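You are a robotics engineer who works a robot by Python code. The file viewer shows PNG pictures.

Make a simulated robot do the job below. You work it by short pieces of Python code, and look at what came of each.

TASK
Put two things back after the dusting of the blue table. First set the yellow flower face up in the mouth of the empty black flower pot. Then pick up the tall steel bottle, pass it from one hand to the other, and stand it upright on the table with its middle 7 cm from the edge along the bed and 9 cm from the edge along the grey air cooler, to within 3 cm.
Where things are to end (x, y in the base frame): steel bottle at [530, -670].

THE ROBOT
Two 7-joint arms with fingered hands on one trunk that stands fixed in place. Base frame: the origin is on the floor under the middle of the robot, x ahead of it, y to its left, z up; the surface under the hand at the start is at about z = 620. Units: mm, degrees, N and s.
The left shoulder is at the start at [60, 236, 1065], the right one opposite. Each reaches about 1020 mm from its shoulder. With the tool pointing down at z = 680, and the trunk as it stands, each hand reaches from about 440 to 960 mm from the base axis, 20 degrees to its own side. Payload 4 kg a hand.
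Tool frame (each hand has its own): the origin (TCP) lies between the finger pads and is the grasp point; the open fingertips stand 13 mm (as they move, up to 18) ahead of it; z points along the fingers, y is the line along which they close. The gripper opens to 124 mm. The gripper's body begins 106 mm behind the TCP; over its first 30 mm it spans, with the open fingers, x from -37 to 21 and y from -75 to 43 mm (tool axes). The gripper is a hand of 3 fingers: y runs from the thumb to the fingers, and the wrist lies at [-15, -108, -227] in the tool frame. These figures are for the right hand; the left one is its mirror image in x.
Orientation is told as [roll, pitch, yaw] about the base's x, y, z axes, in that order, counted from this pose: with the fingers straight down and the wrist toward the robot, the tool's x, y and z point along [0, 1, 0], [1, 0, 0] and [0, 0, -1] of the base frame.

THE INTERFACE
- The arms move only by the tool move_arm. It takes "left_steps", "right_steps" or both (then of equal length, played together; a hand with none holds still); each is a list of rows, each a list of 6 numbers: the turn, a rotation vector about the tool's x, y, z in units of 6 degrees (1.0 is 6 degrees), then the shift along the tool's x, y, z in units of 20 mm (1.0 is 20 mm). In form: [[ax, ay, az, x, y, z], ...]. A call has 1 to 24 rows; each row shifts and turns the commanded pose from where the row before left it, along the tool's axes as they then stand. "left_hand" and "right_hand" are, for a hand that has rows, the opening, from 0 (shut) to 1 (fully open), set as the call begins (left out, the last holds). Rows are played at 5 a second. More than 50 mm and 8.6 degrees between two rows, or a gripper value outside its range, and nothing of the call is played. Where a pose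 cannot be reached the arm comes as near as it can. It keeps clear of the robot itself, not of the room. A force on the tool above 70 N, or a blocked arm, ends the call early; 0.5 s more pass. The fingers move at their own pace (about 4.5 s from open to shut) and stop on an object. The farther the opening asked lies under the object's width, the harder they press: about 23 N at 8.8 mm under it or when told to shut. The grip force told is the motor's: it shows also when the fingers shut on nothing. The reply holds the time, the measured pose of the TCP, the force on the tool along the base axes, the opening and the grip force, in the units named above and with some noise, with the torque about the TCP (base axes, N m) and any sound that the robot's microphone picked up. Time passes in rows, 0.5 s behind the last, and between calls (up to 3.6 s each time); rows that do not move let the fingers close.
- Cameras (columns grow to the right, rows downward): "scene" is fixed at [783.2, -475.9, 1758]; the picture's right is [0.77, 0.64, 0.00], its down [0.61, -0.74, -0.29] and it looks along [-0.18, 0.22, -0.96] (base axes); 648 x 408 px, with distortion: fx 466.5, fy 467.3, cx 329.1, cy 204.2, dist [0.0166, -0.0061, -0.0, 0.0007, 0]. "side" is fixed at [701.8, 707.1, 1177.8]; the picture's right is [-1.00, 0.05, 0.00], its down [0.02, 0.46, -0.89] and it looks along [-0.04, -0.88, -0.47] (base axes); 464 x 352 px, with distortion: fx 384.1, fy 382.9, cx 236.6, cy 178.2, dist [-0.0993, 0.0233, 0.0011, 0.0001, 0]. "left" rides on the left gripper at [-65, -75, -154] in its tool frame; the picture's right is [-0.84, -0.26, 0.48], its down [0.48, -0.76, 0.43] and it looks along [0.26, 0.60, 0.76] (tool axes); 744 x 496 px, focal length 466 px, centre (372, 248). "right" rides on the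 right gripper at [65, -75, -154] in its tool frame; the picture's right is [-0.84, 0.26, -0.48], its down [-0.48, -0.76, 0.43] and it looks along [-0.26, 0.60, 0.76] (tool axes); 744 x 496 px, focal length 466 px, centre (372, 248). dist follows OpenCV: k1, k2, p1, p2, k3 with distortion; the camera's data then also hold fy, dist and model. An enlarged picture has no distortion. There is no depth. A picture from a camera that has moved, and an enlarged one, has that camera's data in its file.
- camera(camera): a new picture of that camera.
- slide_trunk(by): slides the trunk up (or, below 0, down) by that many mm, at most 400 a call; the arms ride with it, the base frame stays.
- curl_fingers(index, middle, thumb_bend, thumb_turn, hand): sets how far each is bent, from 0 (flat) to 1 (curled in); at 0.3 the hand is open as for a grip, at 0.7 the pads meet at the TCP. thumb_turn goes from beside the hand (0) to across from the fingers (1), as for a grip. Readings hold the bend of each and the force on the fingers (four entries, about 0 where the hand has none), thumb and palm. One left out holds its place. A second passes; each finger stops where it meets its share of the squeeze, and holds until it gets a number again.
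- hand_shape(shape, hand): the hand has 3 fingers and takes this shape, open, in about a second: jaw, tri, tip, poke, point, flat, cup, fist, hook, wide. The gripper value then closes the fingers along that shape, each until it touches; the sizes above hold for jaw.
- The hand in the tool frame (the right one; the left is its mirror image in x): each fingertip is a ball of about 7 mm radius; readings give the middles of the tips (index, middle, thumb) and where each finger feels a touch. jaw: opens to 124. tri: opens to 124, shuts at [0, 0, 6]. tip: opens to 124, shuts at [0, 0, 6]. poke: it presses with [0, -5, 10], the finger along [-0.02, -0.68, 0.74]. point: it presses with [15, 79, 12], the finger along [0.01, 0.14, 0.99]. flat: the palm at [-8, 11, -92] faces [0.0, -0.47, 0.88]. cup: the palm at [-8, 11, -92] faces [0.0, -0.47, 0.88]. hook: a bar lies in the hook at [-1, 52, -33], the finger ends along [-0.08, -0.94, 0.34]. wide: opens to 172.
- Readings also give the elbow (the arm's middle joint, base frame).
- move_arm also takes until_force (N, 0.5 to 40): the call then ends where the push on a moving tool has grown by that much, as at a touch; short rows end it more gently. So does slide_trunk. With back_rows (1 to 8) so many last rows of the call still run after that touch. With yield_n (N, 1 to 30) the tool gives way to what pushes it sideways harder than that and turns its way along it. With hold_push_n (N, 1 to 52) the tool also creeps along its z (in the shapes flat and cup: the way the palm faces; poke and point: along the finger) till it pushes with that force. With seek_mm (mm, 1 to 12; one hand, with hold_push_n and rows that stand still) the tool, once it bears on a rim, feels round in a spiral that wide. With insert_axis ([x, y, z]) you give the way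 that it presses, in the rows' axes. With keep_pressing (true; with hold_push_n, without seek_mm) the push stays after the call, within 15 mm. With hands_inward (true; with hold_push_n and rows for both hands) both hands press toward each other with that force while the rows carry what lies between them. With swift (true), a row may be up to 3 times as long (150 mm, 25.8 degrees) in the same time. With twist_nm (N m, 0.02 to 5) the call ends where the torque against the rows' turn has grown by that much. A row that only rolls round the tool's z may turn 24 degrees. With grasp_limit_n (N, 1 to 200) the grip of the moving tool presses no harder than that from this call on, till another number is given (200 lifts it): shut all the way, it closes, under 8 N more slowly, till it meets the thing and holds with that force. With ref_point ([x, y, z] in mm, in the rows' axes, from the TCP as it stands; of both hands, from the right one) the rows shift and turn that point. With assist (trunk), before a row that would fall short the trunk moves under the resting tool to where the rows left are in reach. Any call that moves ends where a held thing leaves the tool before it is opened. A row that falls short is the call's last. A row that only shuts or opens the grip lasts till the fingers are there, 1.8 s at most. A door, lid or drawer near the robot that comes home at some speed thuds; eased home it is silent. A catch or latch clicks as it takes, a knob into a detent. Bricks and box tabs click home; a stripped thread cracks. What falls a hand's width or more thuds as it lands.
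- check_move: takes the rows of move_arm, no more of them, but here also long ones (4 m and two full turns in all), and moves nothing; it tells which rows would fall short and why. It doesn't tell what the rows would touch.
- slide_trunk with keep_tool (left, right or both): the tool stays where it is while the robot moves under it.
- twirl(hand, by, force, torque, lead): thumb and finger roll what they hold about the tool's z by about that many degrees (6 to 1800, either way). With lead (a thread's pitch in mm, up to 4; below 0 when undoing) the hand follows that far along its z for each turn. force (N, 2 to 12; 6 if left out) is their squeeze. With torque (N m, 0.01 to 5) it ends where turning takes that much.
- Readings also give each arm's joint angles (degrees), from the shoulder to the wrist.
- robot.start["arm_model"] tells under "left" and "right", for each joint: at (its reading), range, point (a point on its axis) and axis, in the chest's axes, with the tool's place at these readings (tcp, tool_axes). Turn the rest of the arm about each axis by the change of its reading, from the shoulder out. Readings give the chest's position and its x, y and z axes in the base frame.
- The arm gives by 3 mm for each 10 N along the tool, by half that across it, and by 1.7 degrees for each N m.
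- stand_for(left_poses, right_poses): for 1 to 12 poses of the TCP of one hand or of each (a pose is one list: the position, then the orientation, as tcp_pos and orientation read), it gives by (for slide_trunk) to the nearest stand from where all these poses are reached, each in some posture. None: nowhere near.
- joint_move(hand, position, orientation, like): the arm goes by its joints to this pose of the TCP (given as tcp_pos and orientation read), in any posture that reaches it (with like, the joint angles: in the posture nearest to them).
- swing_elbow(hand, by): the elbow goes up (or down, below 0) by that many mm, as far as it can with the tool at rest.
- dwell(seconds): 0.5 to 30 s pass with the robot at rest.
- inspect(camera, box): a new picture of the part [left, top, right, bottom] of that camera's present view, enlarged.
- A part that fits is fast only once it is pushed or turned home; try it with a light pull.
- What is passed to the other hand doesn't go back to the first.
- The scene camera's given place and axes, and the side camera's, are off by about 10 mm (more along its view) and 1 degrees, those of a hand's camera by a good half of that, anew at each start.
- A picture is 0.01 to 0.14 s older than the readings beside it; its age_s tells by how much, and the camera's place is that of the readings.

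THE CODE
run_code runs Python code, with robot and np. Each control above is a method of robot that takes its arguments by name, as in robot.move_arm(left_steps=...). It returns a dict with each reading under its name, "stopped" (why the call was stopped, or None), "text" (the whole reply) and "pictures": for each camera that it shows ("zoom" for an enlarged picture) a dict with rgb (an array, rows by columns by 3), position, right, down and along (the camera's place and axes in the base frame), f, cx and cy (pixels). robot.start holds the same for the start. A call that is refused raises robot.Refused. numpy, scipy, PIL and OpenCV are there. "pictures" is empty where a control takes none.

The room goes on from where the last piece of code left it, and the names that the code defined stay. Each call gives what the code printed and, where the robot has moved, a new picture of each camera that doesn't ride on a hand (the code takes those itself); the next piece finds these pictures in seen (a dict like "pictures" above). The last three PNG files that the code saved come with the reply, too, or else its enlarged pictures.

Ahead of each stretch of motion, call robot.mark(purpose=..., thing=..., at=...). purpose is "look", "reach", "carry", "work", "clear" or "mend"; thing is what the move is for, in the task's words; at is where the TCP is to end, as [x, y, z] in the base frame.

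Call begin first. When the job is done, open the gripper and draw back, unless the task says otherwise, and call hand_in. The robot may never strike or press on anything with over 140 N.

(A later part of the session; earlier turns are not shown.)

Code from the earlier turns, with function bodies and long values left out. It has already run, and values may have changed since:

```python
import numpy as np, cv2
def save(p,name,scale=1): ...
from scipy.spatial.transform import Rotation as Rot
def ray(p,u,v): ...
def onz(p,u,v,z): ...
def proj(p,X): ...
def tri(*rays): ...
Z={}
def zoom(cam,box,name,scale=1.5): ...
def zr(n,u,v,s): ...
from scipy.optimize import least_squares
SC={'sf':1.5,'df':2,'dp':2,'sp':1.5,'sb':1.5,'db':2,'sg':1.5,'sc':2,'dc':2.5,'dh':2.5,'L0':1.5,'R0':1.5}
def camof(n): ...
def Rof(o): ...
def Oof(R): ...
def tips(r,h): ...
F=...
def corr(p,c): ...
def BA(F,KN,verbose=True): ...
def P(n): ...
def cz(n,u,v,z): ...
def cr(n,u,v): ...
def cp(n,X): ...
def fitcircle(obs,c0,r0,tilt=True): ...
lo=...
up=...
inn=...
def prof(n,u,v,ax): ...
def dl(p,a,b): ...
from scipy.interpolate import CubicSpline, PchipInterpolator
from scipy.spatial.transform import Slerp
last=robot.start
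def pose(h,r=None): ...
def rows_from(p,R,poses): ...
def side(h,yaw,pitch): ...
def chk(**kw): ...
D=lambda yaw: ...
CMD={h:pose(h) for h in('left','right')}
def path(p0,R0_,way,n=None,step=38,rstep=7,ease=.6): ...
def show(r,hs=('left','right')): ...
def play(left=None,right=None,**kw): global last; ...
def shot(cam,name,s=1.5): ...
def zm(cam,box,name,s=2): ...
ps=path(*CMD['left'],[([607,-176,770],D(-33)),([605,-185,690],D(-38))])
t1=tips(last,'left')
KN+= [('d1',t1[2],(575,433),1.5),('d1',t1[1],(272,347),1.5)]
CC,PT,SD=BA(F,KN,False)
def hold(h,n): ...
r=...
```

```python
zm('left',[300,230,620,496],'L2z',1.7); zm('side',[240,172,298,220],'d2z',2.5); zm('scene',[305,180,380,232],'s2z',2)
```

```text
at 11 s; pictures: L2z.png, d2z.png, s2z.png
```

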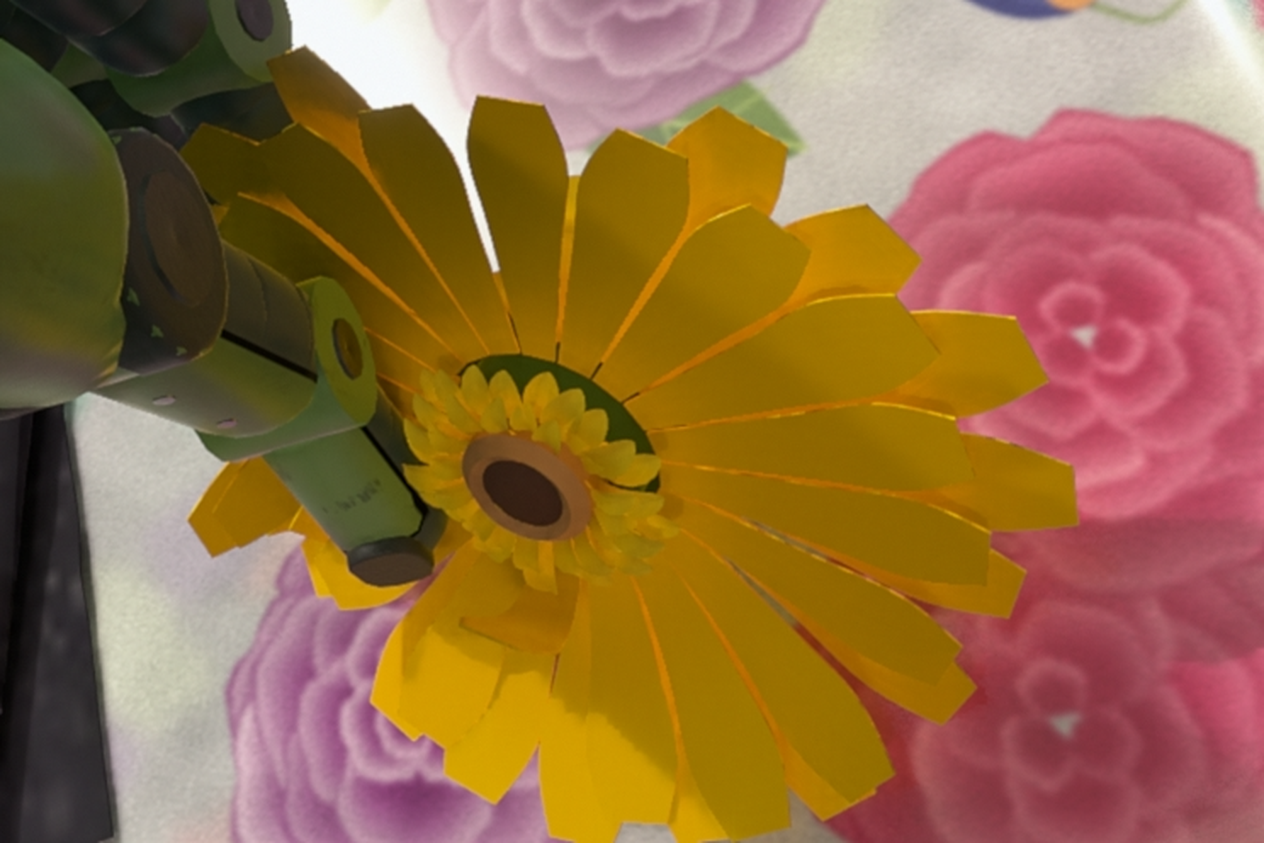

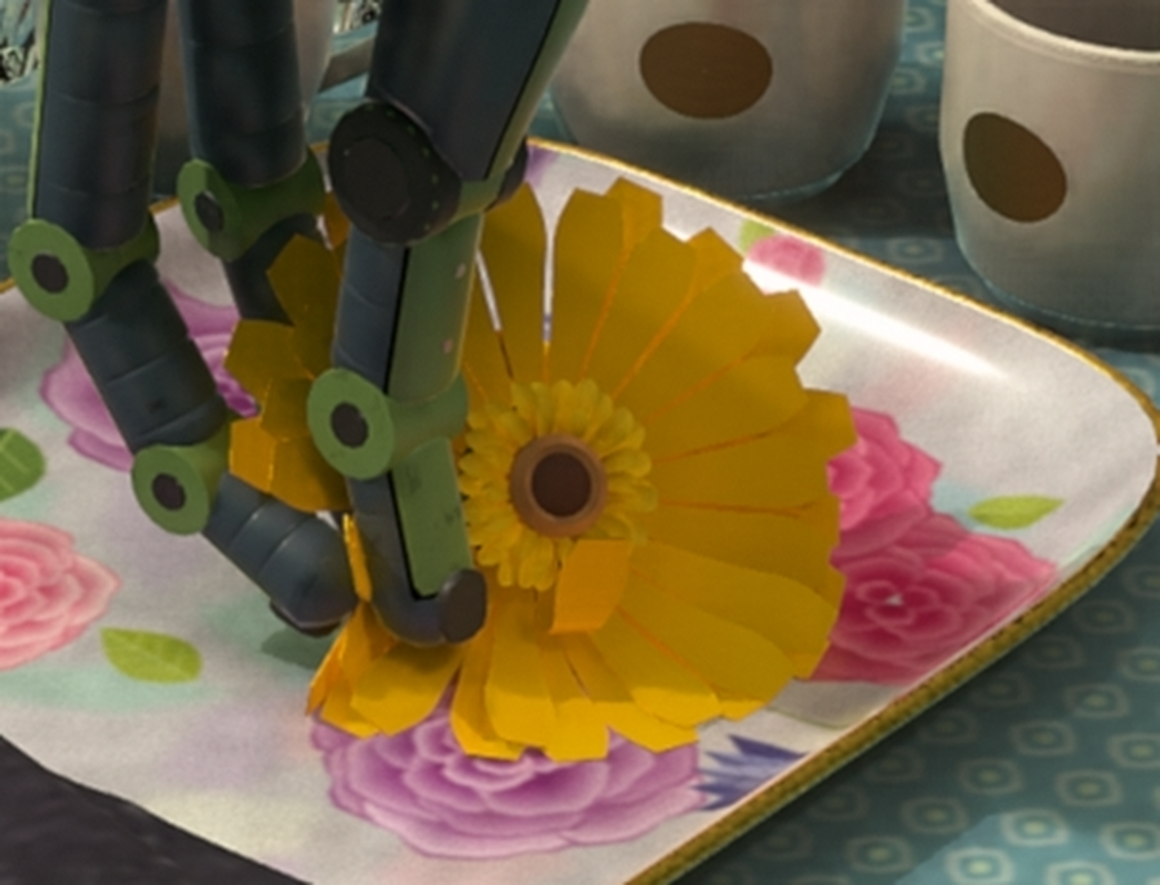

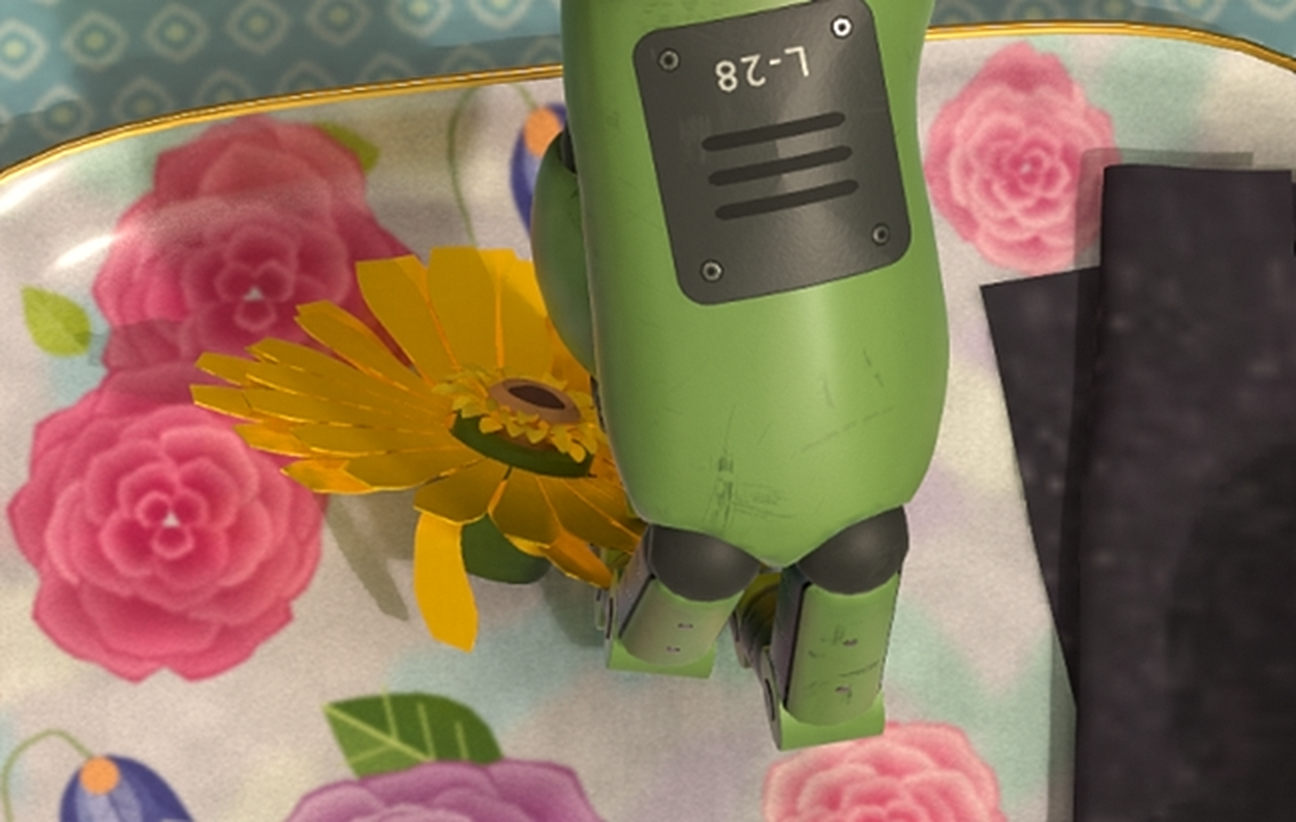

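```python
fc=tri(cr('L2z',522,492),cr('d2z',561,483),cr('s2z',535,397)); print(fc)
def fit3(obs,c0,r0,n0):
    def nn(x): return np.array([np.sin(x[4])*np.cos(x[5]),np.sin(x[4])*np.sin(x[5]),np.cos(x[4])])
    def res(x):
        n=nn(x); a=np.cross(n,[0.3,0.1,1]); a/=np.linalg.norm(a); b=np.cross(n,a); th=np.linspace(0,2*np.pi,1440)
        C=x[:3]+x[3]*(np.outer(np.cos(th),a)+np.outer(np.sin(th),b)); out=[]
        for nm,pts in obs.items():
            for u,v in pts:
                o,d=cr(nm,u,v); out.append(np.linalg.norm(np.cross(C-o,d),axis=1).min())
        return out
    s=least_squares(res,[*c0,r0,*np.radians(n0)],diff_step=1e-4); return s.x[:4],nn(s.x),np.std(s.fun)
g=fit3({'L2z':[(462,368),(510,354),(570,368),(620,402),(652,450),(661,485)],'s2z':[(452,428),(475,450),(515,467),(560,476),(590,474)]},fc[0],14,[60,100]); print(g)
p,R=pose('left')
print('face in tool',R.T@(fc[0]-p),'n',R.T@g[1],'ring',R.T@(g[0][:3]-p))
n=-cr('d2z',561,483)[1]; print(n)
for L in [20,25,29,33]: print(L,fc[0]-L*n,cp('s2z',fc[0]-L*n),R.T@(fc[0]-L*n-p))
print(Z['s2z']['f']*2/1150)
```

```text
(array([ 573.5, -187.6,  649.8]), [0.3036063284645672, 0.46122464552019343, 0.2034815354073411])
(array([ 571.3, -183.5,  649.7,   19.1]), array([0.1, 0.3, 0.9]), np.float64(0.1287339958549442))
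face in tool [-20.2 -21.5  -4.7] n [ 0.3 -0.1 -0.9] ring [-18.3 -25.7  -4.6]
[0.1 0.9 0.5]
20 [ 571.  -204.6  639.6] [456.2 487.6] [-35.2 -13.    5.5]
25 [ 570.4 -208.9  637. ] [436.5 509.8] [-39.  -10.9   8. ]
29 [ 569.9 -212.3  635. ] [420.8 527.5] [-42.   -9.2  10.1]
33 [ 569.4 -215.7  632.9] [405.1 545.1] [-45.   -7.5  12.1]
6.417391304347826
at 11 s; pictures: none, as the robot has not moved
```

```python
robot.mark(purpose='mend',thing='yellow flower',at=[608,-180,645])
R=D(-38)
r=play(left=hold('left',6)+path(*CMD['left'],[(CMD['left'][0]+6*R[:,0],R)],n=10),left_hand=0.85)
shot('left','L3'); zm('side',[225,165,305,225],'d3'); zm('scene',[295,180,385,245],'s3',1.6)
```

```text
t 15.5 stopped None
left tcp_pos=[607.8, -180.7, 644.6] orientation=[0.1, 0.0, -37.8] contact_force=[-0.1, -0.1, 0.7] ft_torque=[-0.01, 0.0, -0.02] gripper_width=104.5 grip_force=0.0 finger forces=[0.0, 0.0, 0.0, 0.1, 0.0, 0.0] fingertips=[[-8.3, 59.7, 4.5], [9.2, 60.5, 4.9], [-0.2, -59.6, 3.4]] joint angles=[-58.6, 88.7, -41.6, 87.7, -50.6, -23.7, 72.7] elbow=[290.3, -76.1, 1158.6]
{"left joints allow a turn about the tool's z of": [110.0, -130.0]} chest [0.4, -2.0, 1064.0]
at 15 s; pictures: scene, side, L3.png, d3.png, s3.png
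```

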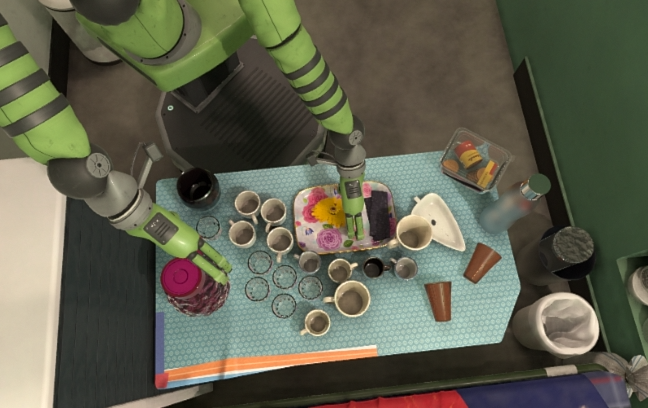

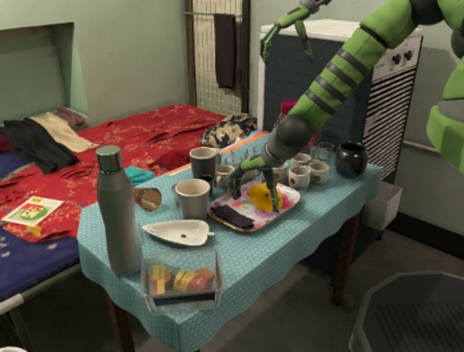

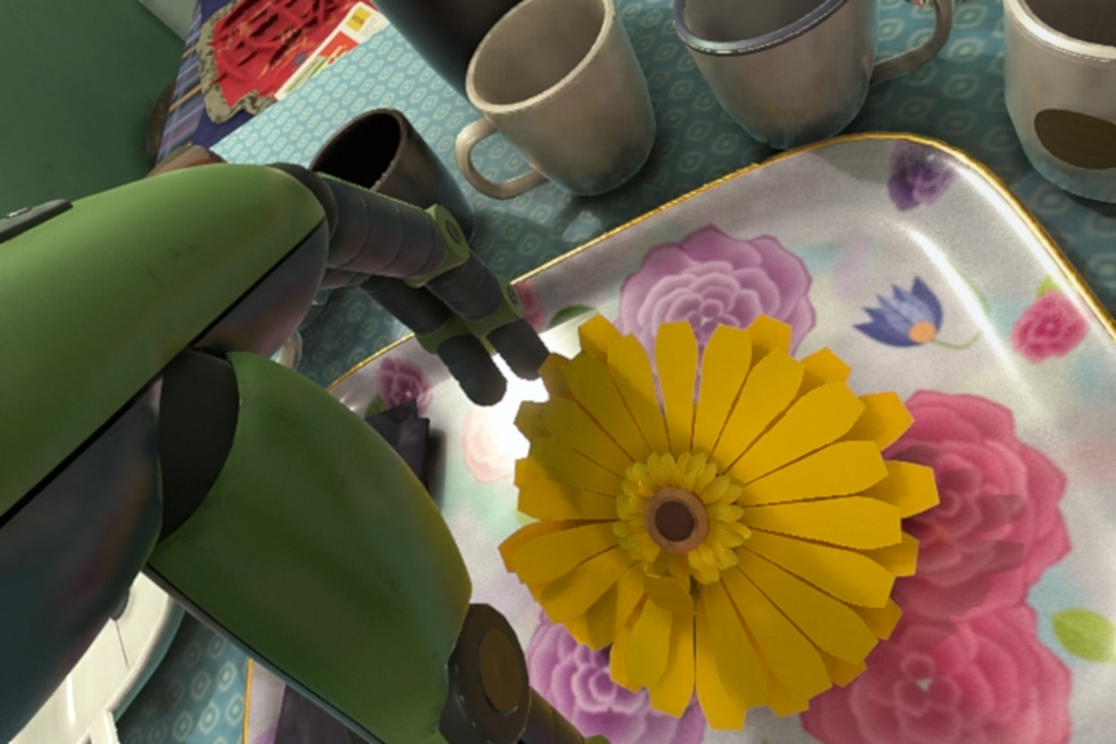

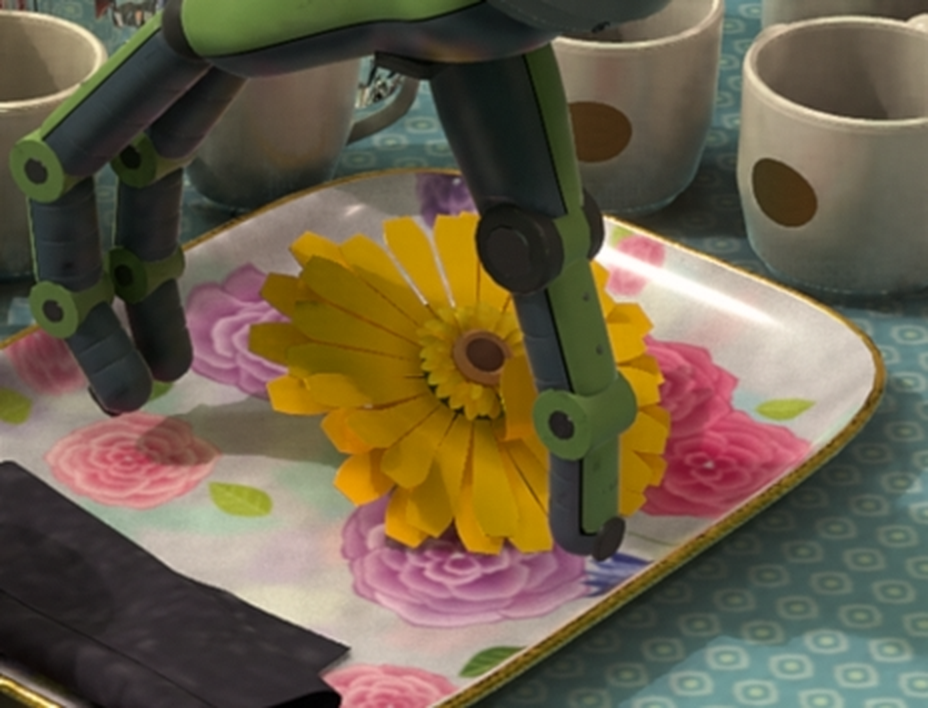

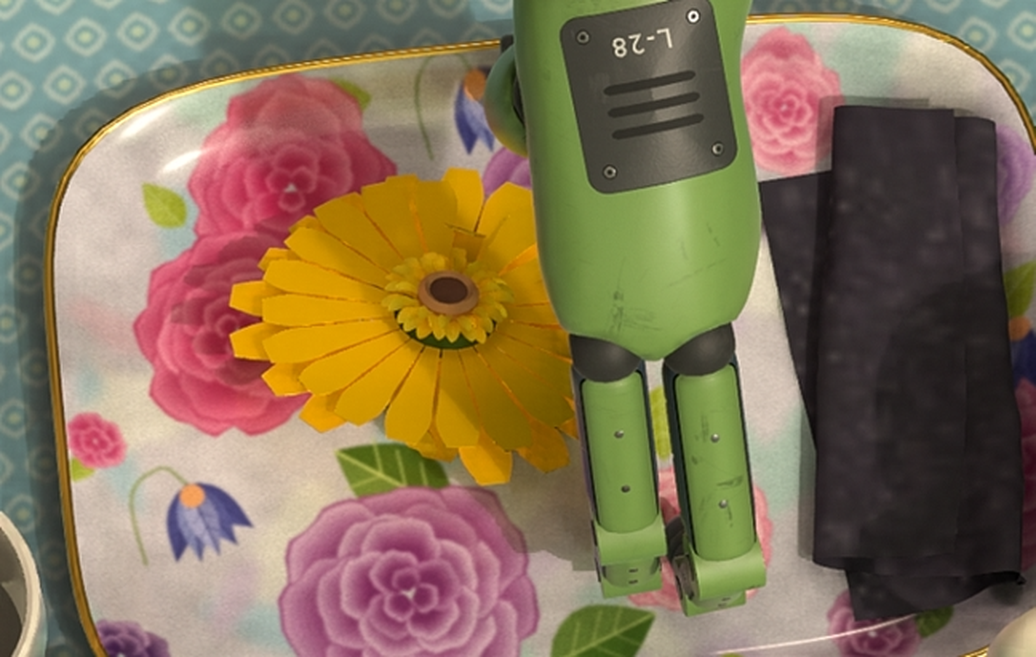

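```python
zm('left',[365,280,545,420],'L3z',1.5); zm('side',[245,180,290,215],'d3z',2.5); zm('scene',[305,188,360,230],'s3z',2)
```

```text
at 15 s; pictures: L3z.png, d3z.png, s3z.png
```

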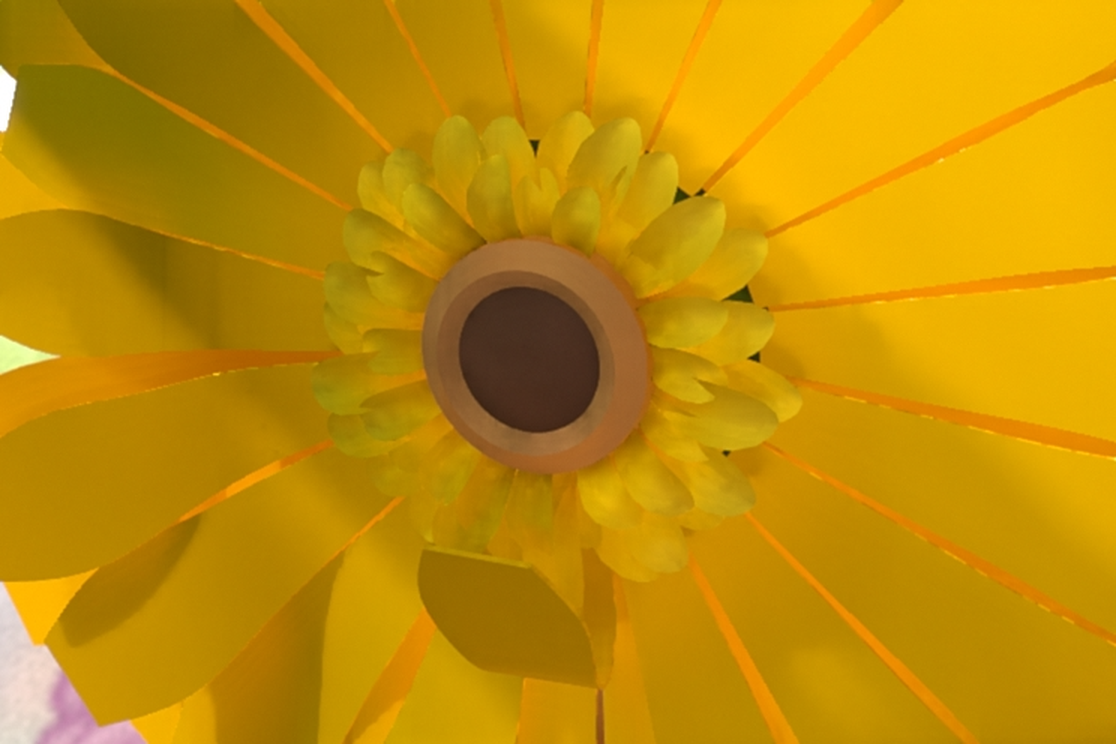

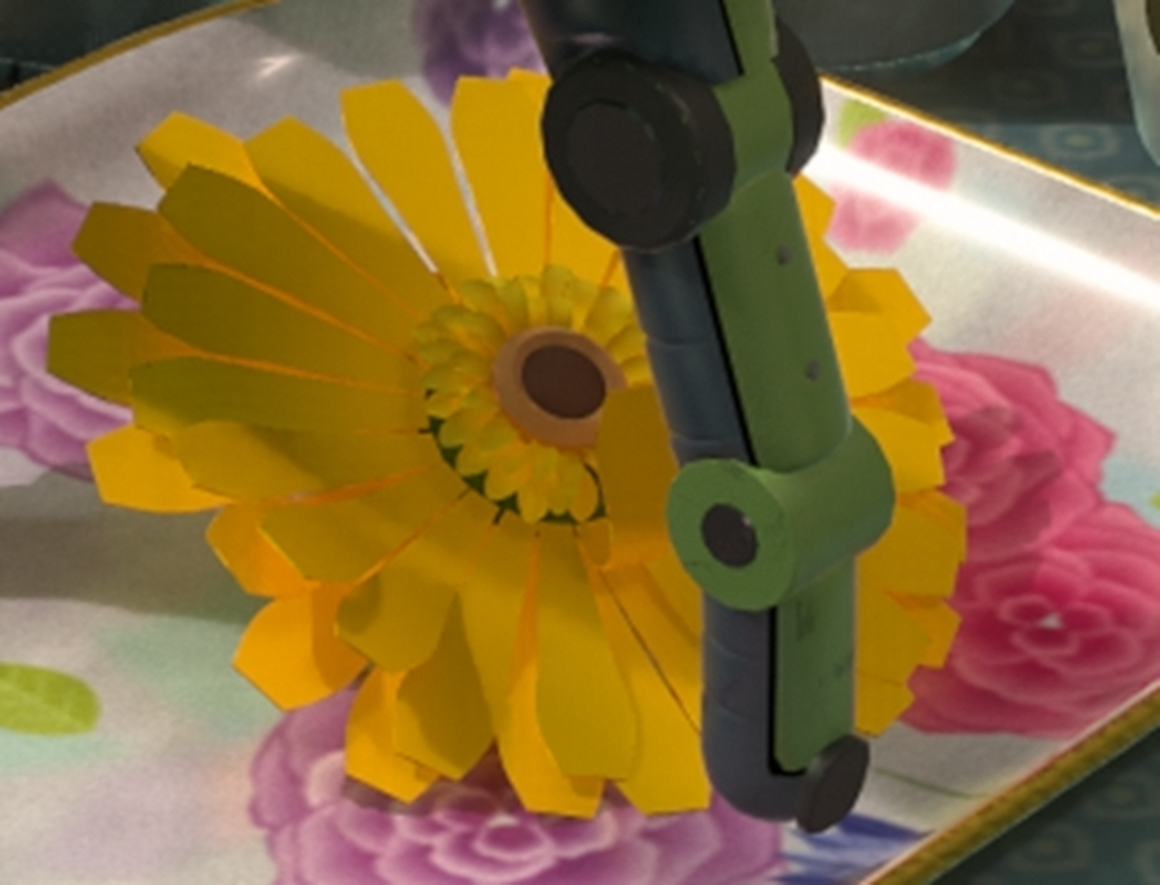

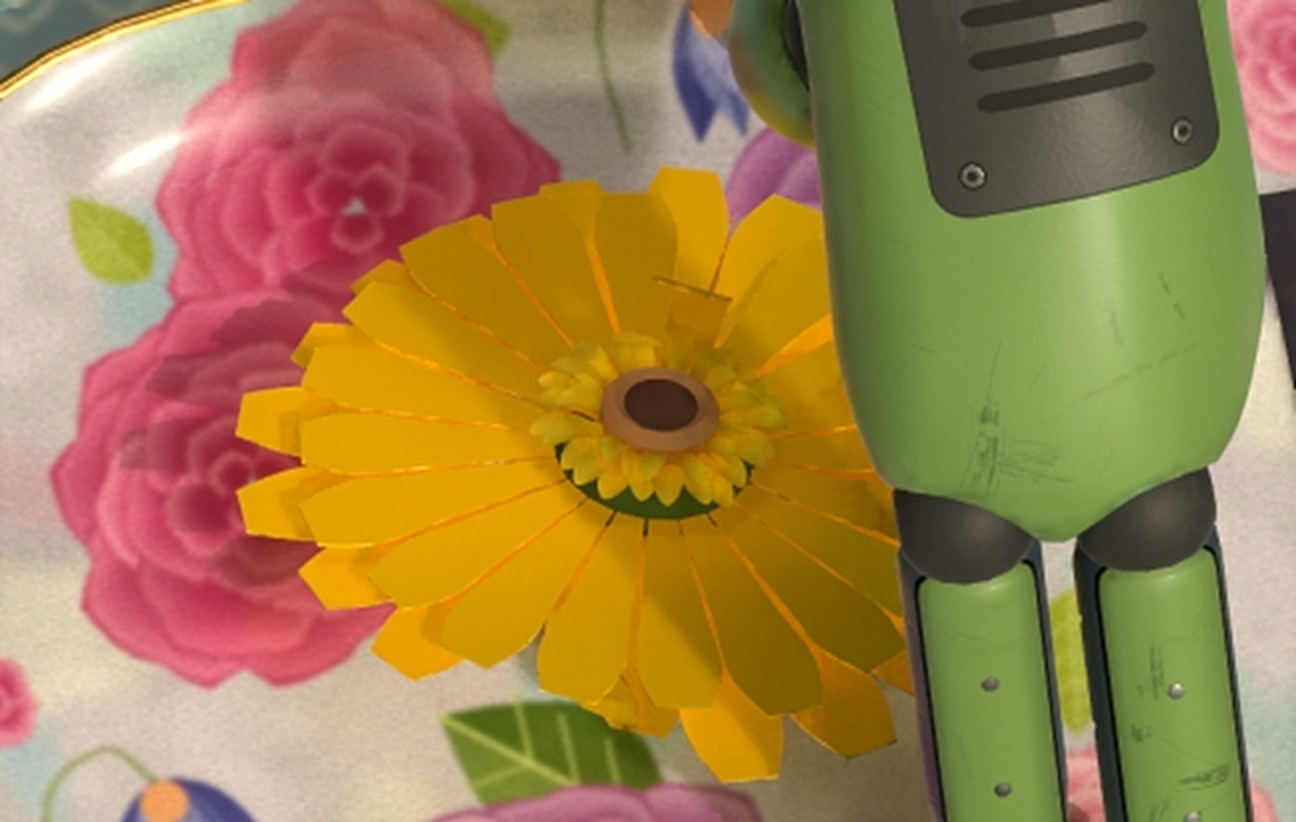

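```python
def nvec(t,a): return np.array([np.sin(t)*np.cos(a),np.sin(t)*np.sin(a),np.cos(t)])
def fitaxis(top,rings,n0,verbose=True):
    # rings: list of (obs, depth0, r0)
    def res(x):
        n=np.array([x[0],x[1],1.]); n/=np.linalg.norm(n); out=[]
        for i,(obs,_,_) in enumerate(rings):
            c=top-x[2+2*i]*n
            for nm,pts in obs.items():
                for u,v in pts:
                    o,d=cr(nm,u,v); X=o+d*((c-o)@n)/(d@n); out.append(np.linalg.norm(X-c)-x[3+2*i])
        return out
    s=least_squares(res,[n0[0]/n0[2],n0[1]/n0[2]]+[v for r in rings for v in r[1:]])
    n=np.array([s.x[0],s.x[1],1.]); n/=np.linalg.norm(n)
    print('tilt',np.degrees(np.arccos(n[2])),'az',np.degrees(np.arctan2(n[1],n[0])),s.x[2:],np.std(s.fun))
    return n
top,e=tri(cr('L3z',529,359),cr('d3z',564,381),cr('s3z',661,404)); print(top,e)
rings=[({'L3z':[(459,355),(599,362),(528,287),(532,432),(479,308),(580,411)],'d3z':[(521,373),(606,388),(558,344),(570,418),(535,404),(592,358)],'s3z':[(624,403),(698,405),(661,379),(661,430)]},0,5),
({'L3z':[(422,345),(650,365),(527,238),(550,473),(455,268),(622,440)],'d3z':[(493,373),(552,326),(568,447),(515,425),(605,348)],'s3z':[(601,410),(719,412),(660,368),(660,452)]},1,7),
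({'L3z':[(535,140),(700,192),(750,290),(760,358),(728,455)],'d3z':[(430,432),(445,464),(500,510),(560,524),(600,515)],'s3z':[(556,452),(580,495),(615,512),(660,520),(712,510),(752,478)]},8,13),
({'L3z':[(312,385),(345,222),(455,116),(575,111),(720,205),(803,402),(750,505),(645,581),(340,447)],'d3z':[(412,345),(465,285),(555,266),(535,520),(440,440)],'s3z':[(530,425),(542,378),(630,332),(786,420),(728,500),(667,504),(605,497)]},3,16)]
nf=fitaxis(top,rings,[-.3,.4,.85]); print(nf*100)
# start geometry of green ring
n0=fitaxis(PT['flower'],[({'df2':[(471,415),(490,442),(560,458),(630,443),(651,420)]},8,13),(inn,3,16),(up,8,45)],[0,0,1])
print('bent petal tip',tri(cr('L3z',424,547),cr('d3z',607,393),cr('s3z',733,297)),tri(cr('L3z',528,565),cr('s3z',653,277)))
print(fitcircle({'s3z':[(302,440),(308,517),(385,597),(463,655),(570,697),(685,705),(795,708),(887,660),(312,368),(360,300),(432,232),(525,197),(635,195)],'d3z':[(370,86),(268,130),(175,185),(145,285),(133,400),(195,475),(285,555),(372,650),(430,768),(600,777),(480,77)]},top,45))
```

```text
[ 575.3 -199.4  652.7] [0.5309697784558348, 0.3319283862722851, 0.42595812235417246]
tilt 30.300435261590295 az 116.83538163974966 [-0.   4.7  1.   7.7  7.4 13.4  2.4 16.3] 0.4145668326385474
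[-22.8  45.   86.3]
tilt 0.3615913422049821 az 65.97987872648541 [ 8.4 12.6  2.4 16.3  8.6 45.8] 0.9213779278321435
bent petal tip (array([ 573.4, -185. ,  659.1]), [1.656429564979229, 0.6241743505626364, 1.9826349668033707]) (array([ 565.4, -188.3,  660. ]), [0.16704518385243222, 0.1670451838524842])
(array([ 576.6, -202.4,  647.3,   45.4]), array([-15.3,  24.8]), np.float64(2.1892359050126116))
at 15 s; pictures: none, as the robot has not moved
```

```python
robot.mark(purpose='mend',thing='yellow flower',at=[582,-213,662])
p0=CMD['left'][0]
ps=path(*CMD['left'],[(p0+[-1,-1,30],D(-37)),([592,-194,692],D(-24)),([579,-208,685],D(-15)),([582,-213,662],D(-15))],n=18,step=12,rstep=6,ease=.3)
r=play(left=ps,left_hand=0.36)
shot('left','L4'); zm('side',[235,168,305,222],'d4'); zm('scene',[295,180,375,240],'s4',1.6)
```

```text
t 19.5 stopped None
left tcp_pos=[582.5, -212.5, 661.6] orientation=[0.2, 0.2, -14.9] contact_force=[-0.5, -0.2, 0.0] ft_torque=[-0.01, -0.01, -0.03] gripper_width=44.4 grip_force=0.0 finger forces=[0.0, 0.0, 0.0, 0.0, 0.0, 0.0] fingertips=[[-8.6, 29.1, 5.2], [9.1, 28.8, 4.6], [0.1, -29.9, 7.2]] joint angles=[-65.8, 87.9, -38.2, 87.4, -40.4, -3.6, 86.0] elbow=[244.4, -100.8, 1172.6]
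{"left joints allow a turn about the tool's z of": [140.0, -100.0]} chest [0.2, -2.2, 1064.5]
at 19 s; pictures: scene, side, L4.png, d4.png, s4.png
```

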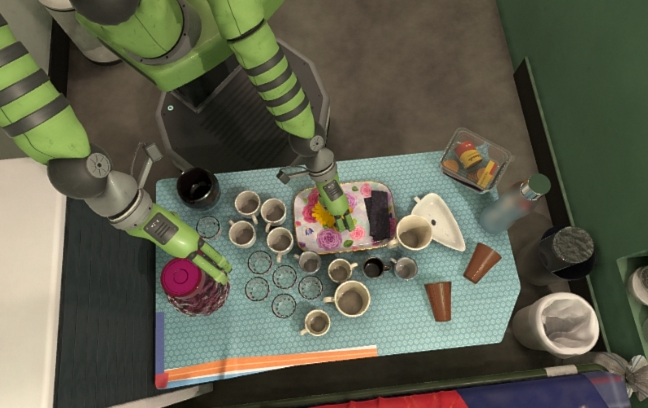

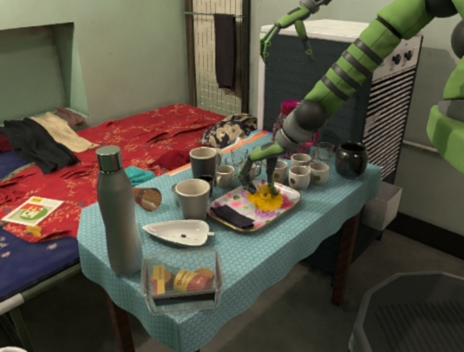

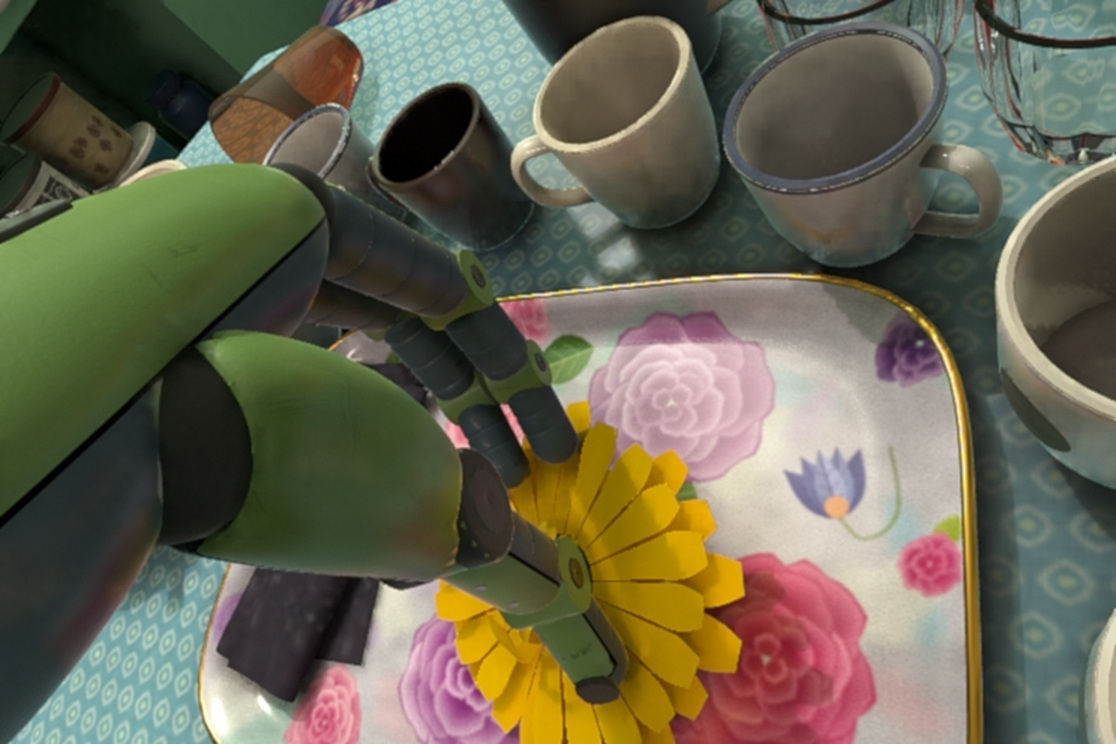

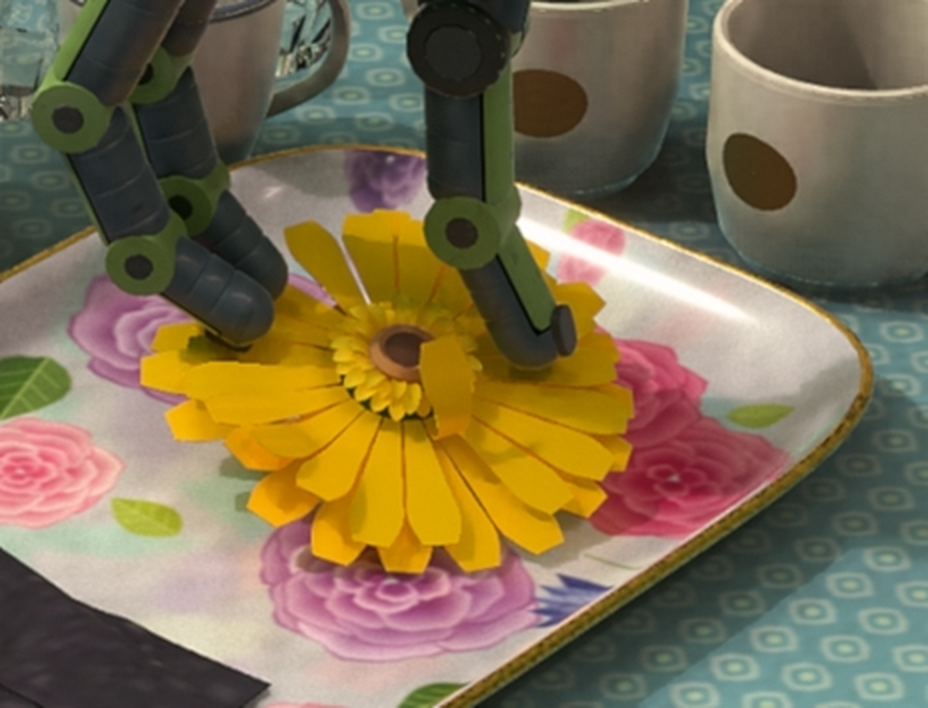

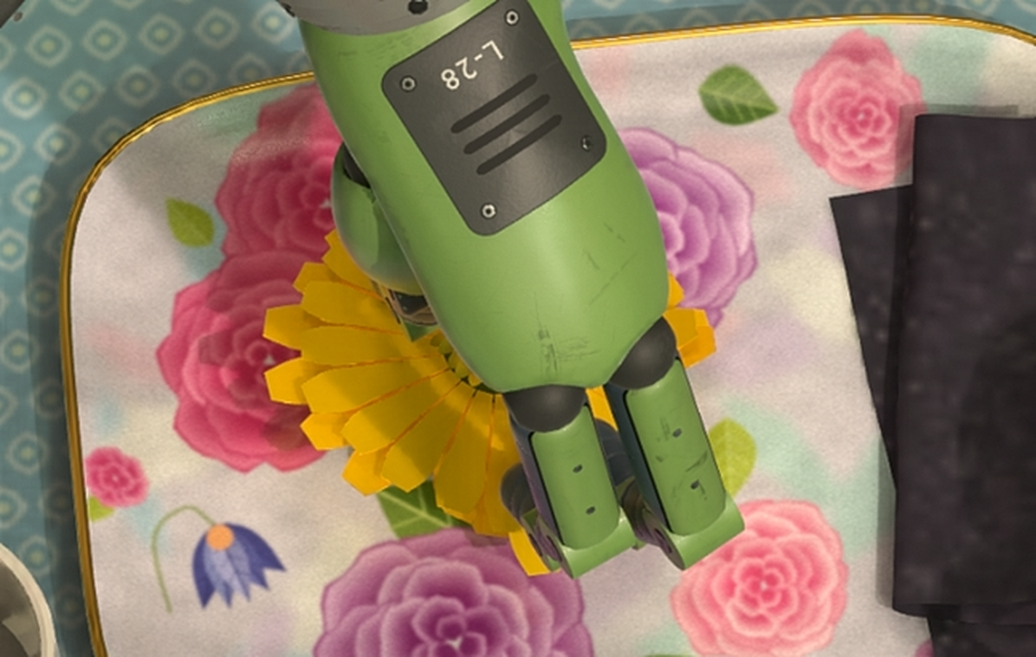

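```python
zm('side',[248,183,285,212],'d4z',2.5); zm('scene',[308,195,350,227],'s4z',2); zm('left',[280,260,510,496],'L4z',1.7)
for z in [652,653,654,655]:
    X=cz('d4',402,346,z); print(X,cp('s4z',X),cp('L4z',X))
print(cp('d4z',tips(last,'left')))
```

```text
[ 579.2 -204.5  652. ] [749.6 419.2] [533.1 439.1]
[ 579.4 -202.8  653. ] [762.5 404.5] [516.6 445.3]
[ 579.7 -201.1  654. ] [775.4 389.8] [500.  451.5]
[ 579.9 -199.4  655. ] [788.4 375.1] [483.3 457.7]
[[197.  183.2]
 [166.5 272.2]
 [832.3 316. ]]
at 19 s; pictures: d4z.png, s4z.png, L4z.png
```

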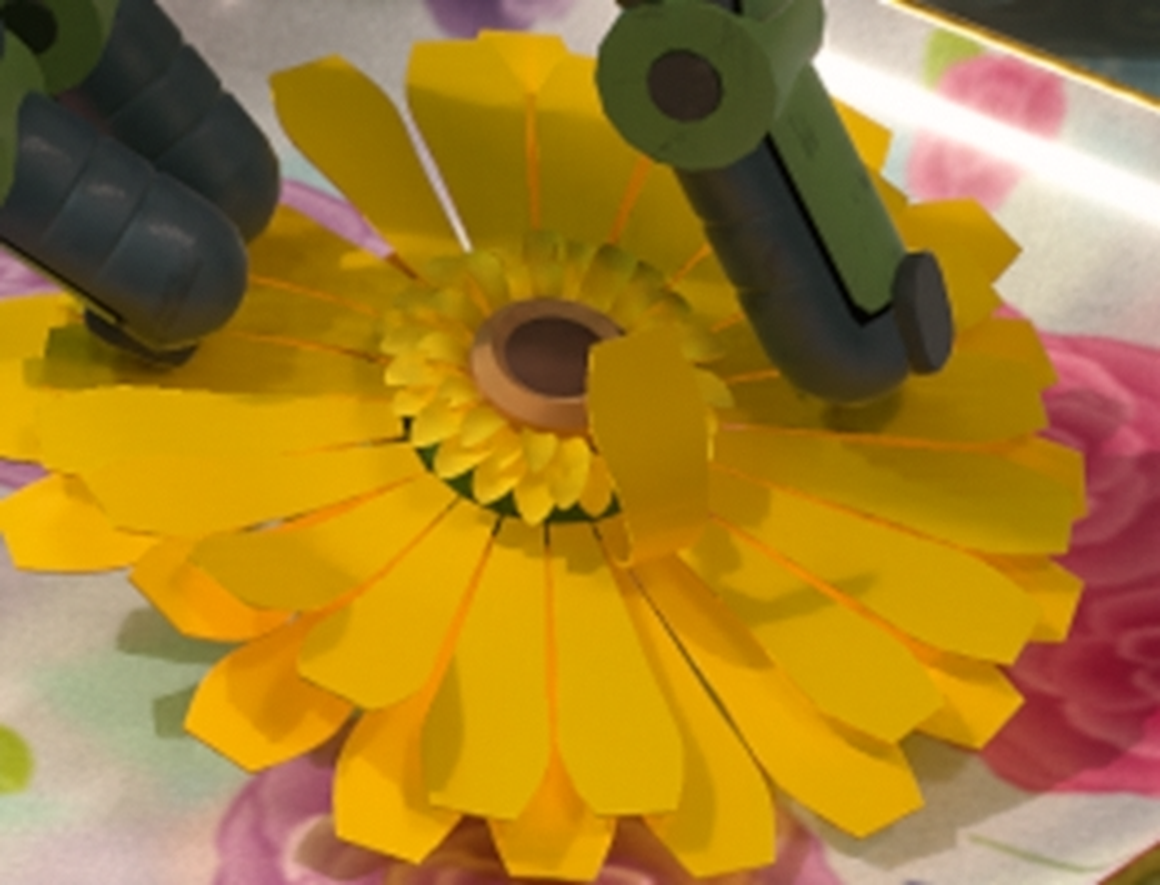

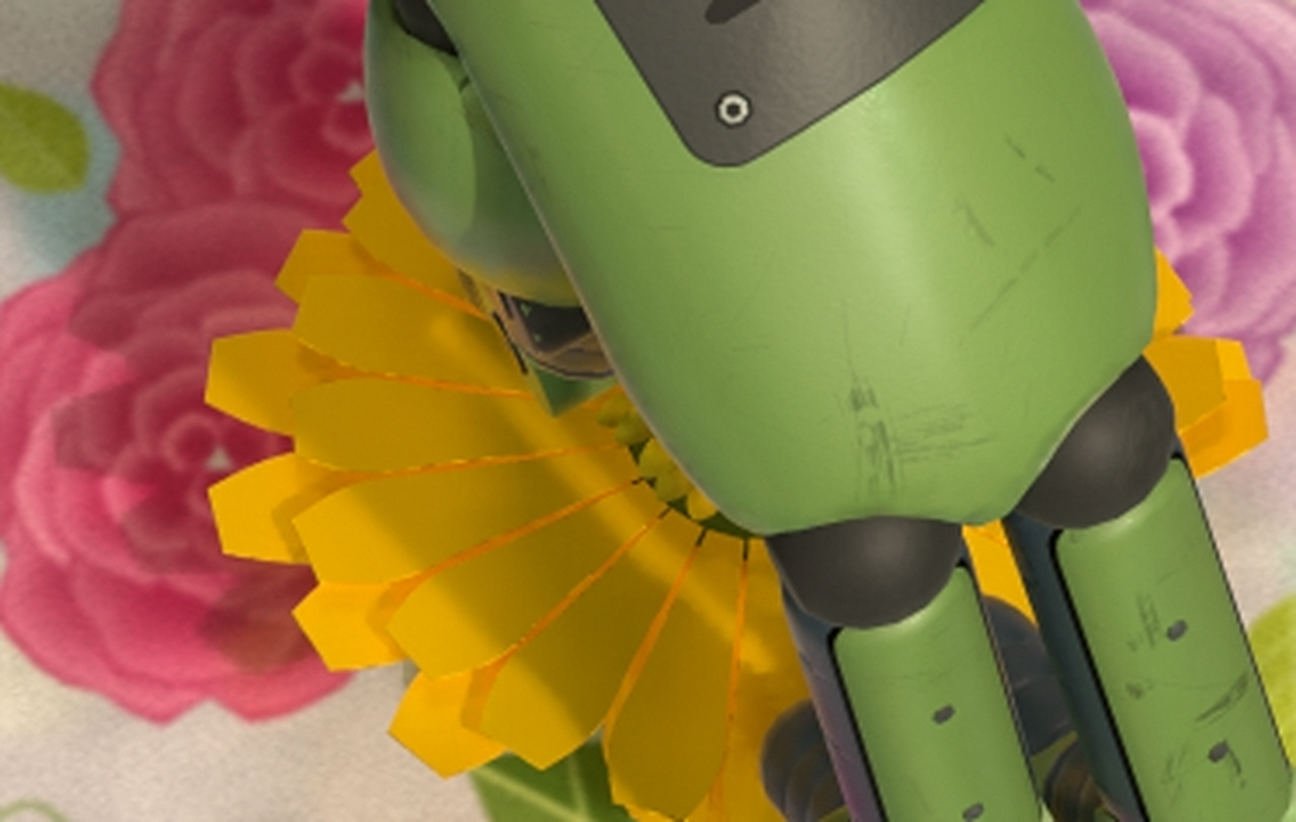

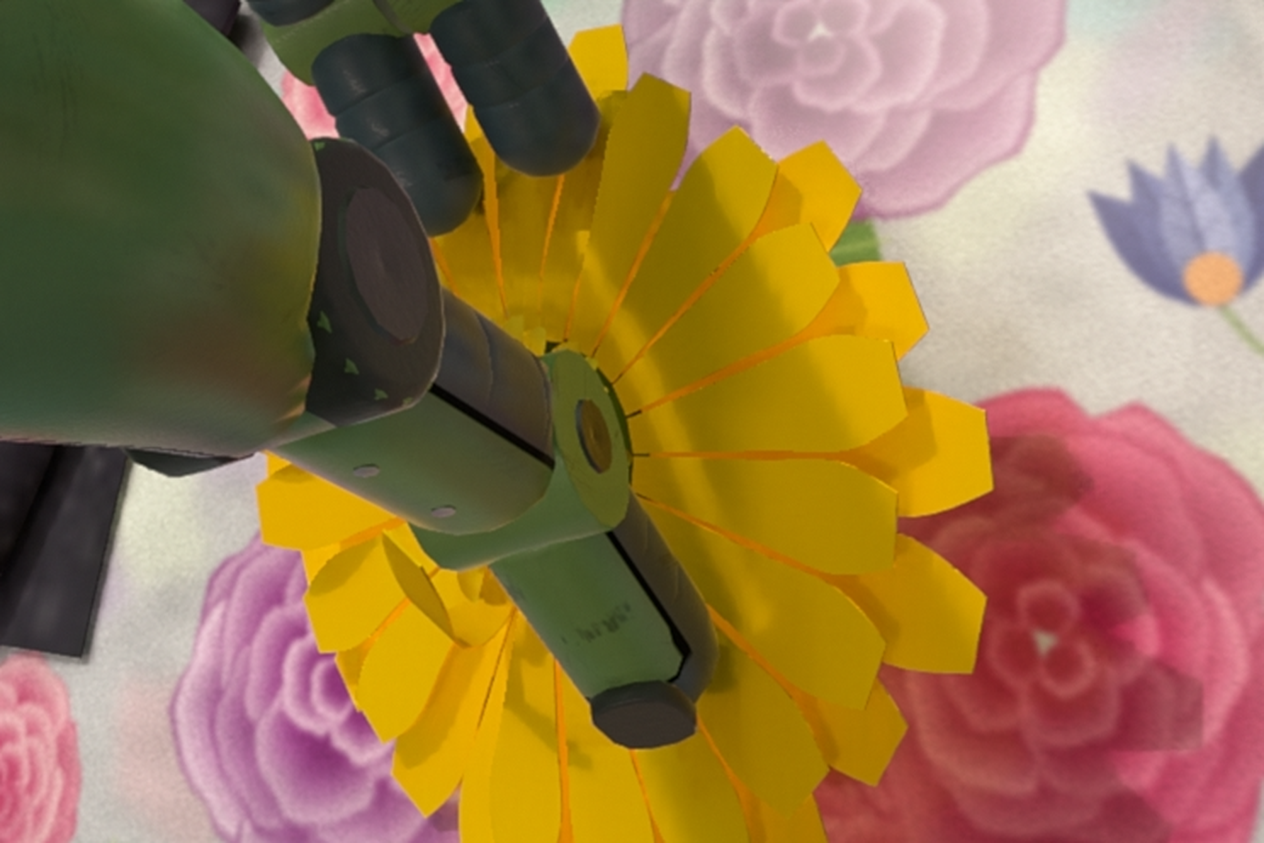

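```python
def fitflower(rings,top0,n0):
    def res(x):
        n=np.array([x[3],x[4],1.]); n/=np.linalg.norm(n); out=[]
        for obs,dp,rr in rings:
            c=x[:3]-dp*n
            for nm,pts in obs.items():
                for u,v in pts:
                    o,d=cr(nm,u,v); X=o+d*((c-o)@n)/(d@n); out.append(np.linalg.norm(X-c)-rr)
        return out
    s=least_squares(res,[*top0,n0[0]/n0[2],n0[1]/n0[2]])
    n=np.array([s.x[3],s.x[4],1.]); n/=np.linalg.norm(n)
    print('top',s.x[:3],'tilt',np.degrees(np.arccos(n[2])),'az',np.degrees(np.arctan2(n[1],n[0])),np.std(s.fun))
    return s.x[:3],n
top,nf=fitflower([({'d4z':[(504,352),(550,316),(560,398),(520,382),(590,328)]},0,4.7),
({'d4z':[(470,360),(545,298),(560,432),(500,410),(605,318)]},1,7.7),
({'d4z':[(405,435),(425,470),(460,498),(500,516),(548,523),(598,519)],'s4z':[(628,445),(642,480),(670,508),(705,530),(748,540)],'L4z':[(565,345),(595,358),(612,385),(628,418),(632,455)]},7.6,13.3)],[579,-203,653],[-.1,.3,.9])
p,R=pose('left'); print(nf*100,R.T@(top-7*nf-p),R.T@nf*100, top-29*nf)
```

```text
top [ 578.9 -200.6  653.5] tilt 18.655430875822812 az 90.51225857626902 0.28200927119463004
[-0.3 32.  94.7] [ 8.3 -5.9 14.8] [ 31.2  -8.8 -94.6] [ 579.  -209.9  626. ]
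at 19 s; pictures: none, as the robot has not moved
```

```python
Rg=D(-15)@Rot.from_euler('y',-17,degrees=True).as_matrix(); print(Rg.T@nf*100)
g=top+1*nf
robot.mark(purpose='reach',thing='yellow flower',at=[float(v) for v in g])
r=play(left=path(*CMD['left'],[(g+5*nf+[0,-1.5,0],Rg),(g+[-.7,-.5,0],Rg)],n=6,step=6),left_hand=0.33)
zm('side',[245,180,290,214],'d5z',2.5); zm('scene',[308,195,350,227],'s5z',2); zm('left',[280,260,510,496],'L5z',1.7)
```

```text
[  1.8  -8.6 -99.6]
t 21.0 stopped None
left tcp_pos=[578.3, -199.4, 653.6] orientation=[-17.0, 0.0, -15.0] contact_force=[1.1, 0.0, -0.5] ft_torque=[-0.04, -0.01, 0.02] gripper_width=41.7 grip_force=0.1 finger forces=[0.1, 0.0, 0.0, 0.0, 0.0, 0.0] fingertips=[[-7.5, 27.2, 5.5], [9.1, 27.4, 4.9], [-0.1, -29.7, 6.8]] joint angles=[-62.7, 88.7, -41.9, 94.6, -34.3, -27.4, 87.7] elbow=[262.3, -90.9, 1163.5]
{"left joints allow a turn about the tool's z of": [160.0, -150.0]} chest [2.7, -3.5, 1064.2]
at 21 s; pictures: scene, side, d5z.png, s5z.png, L5z.png
```

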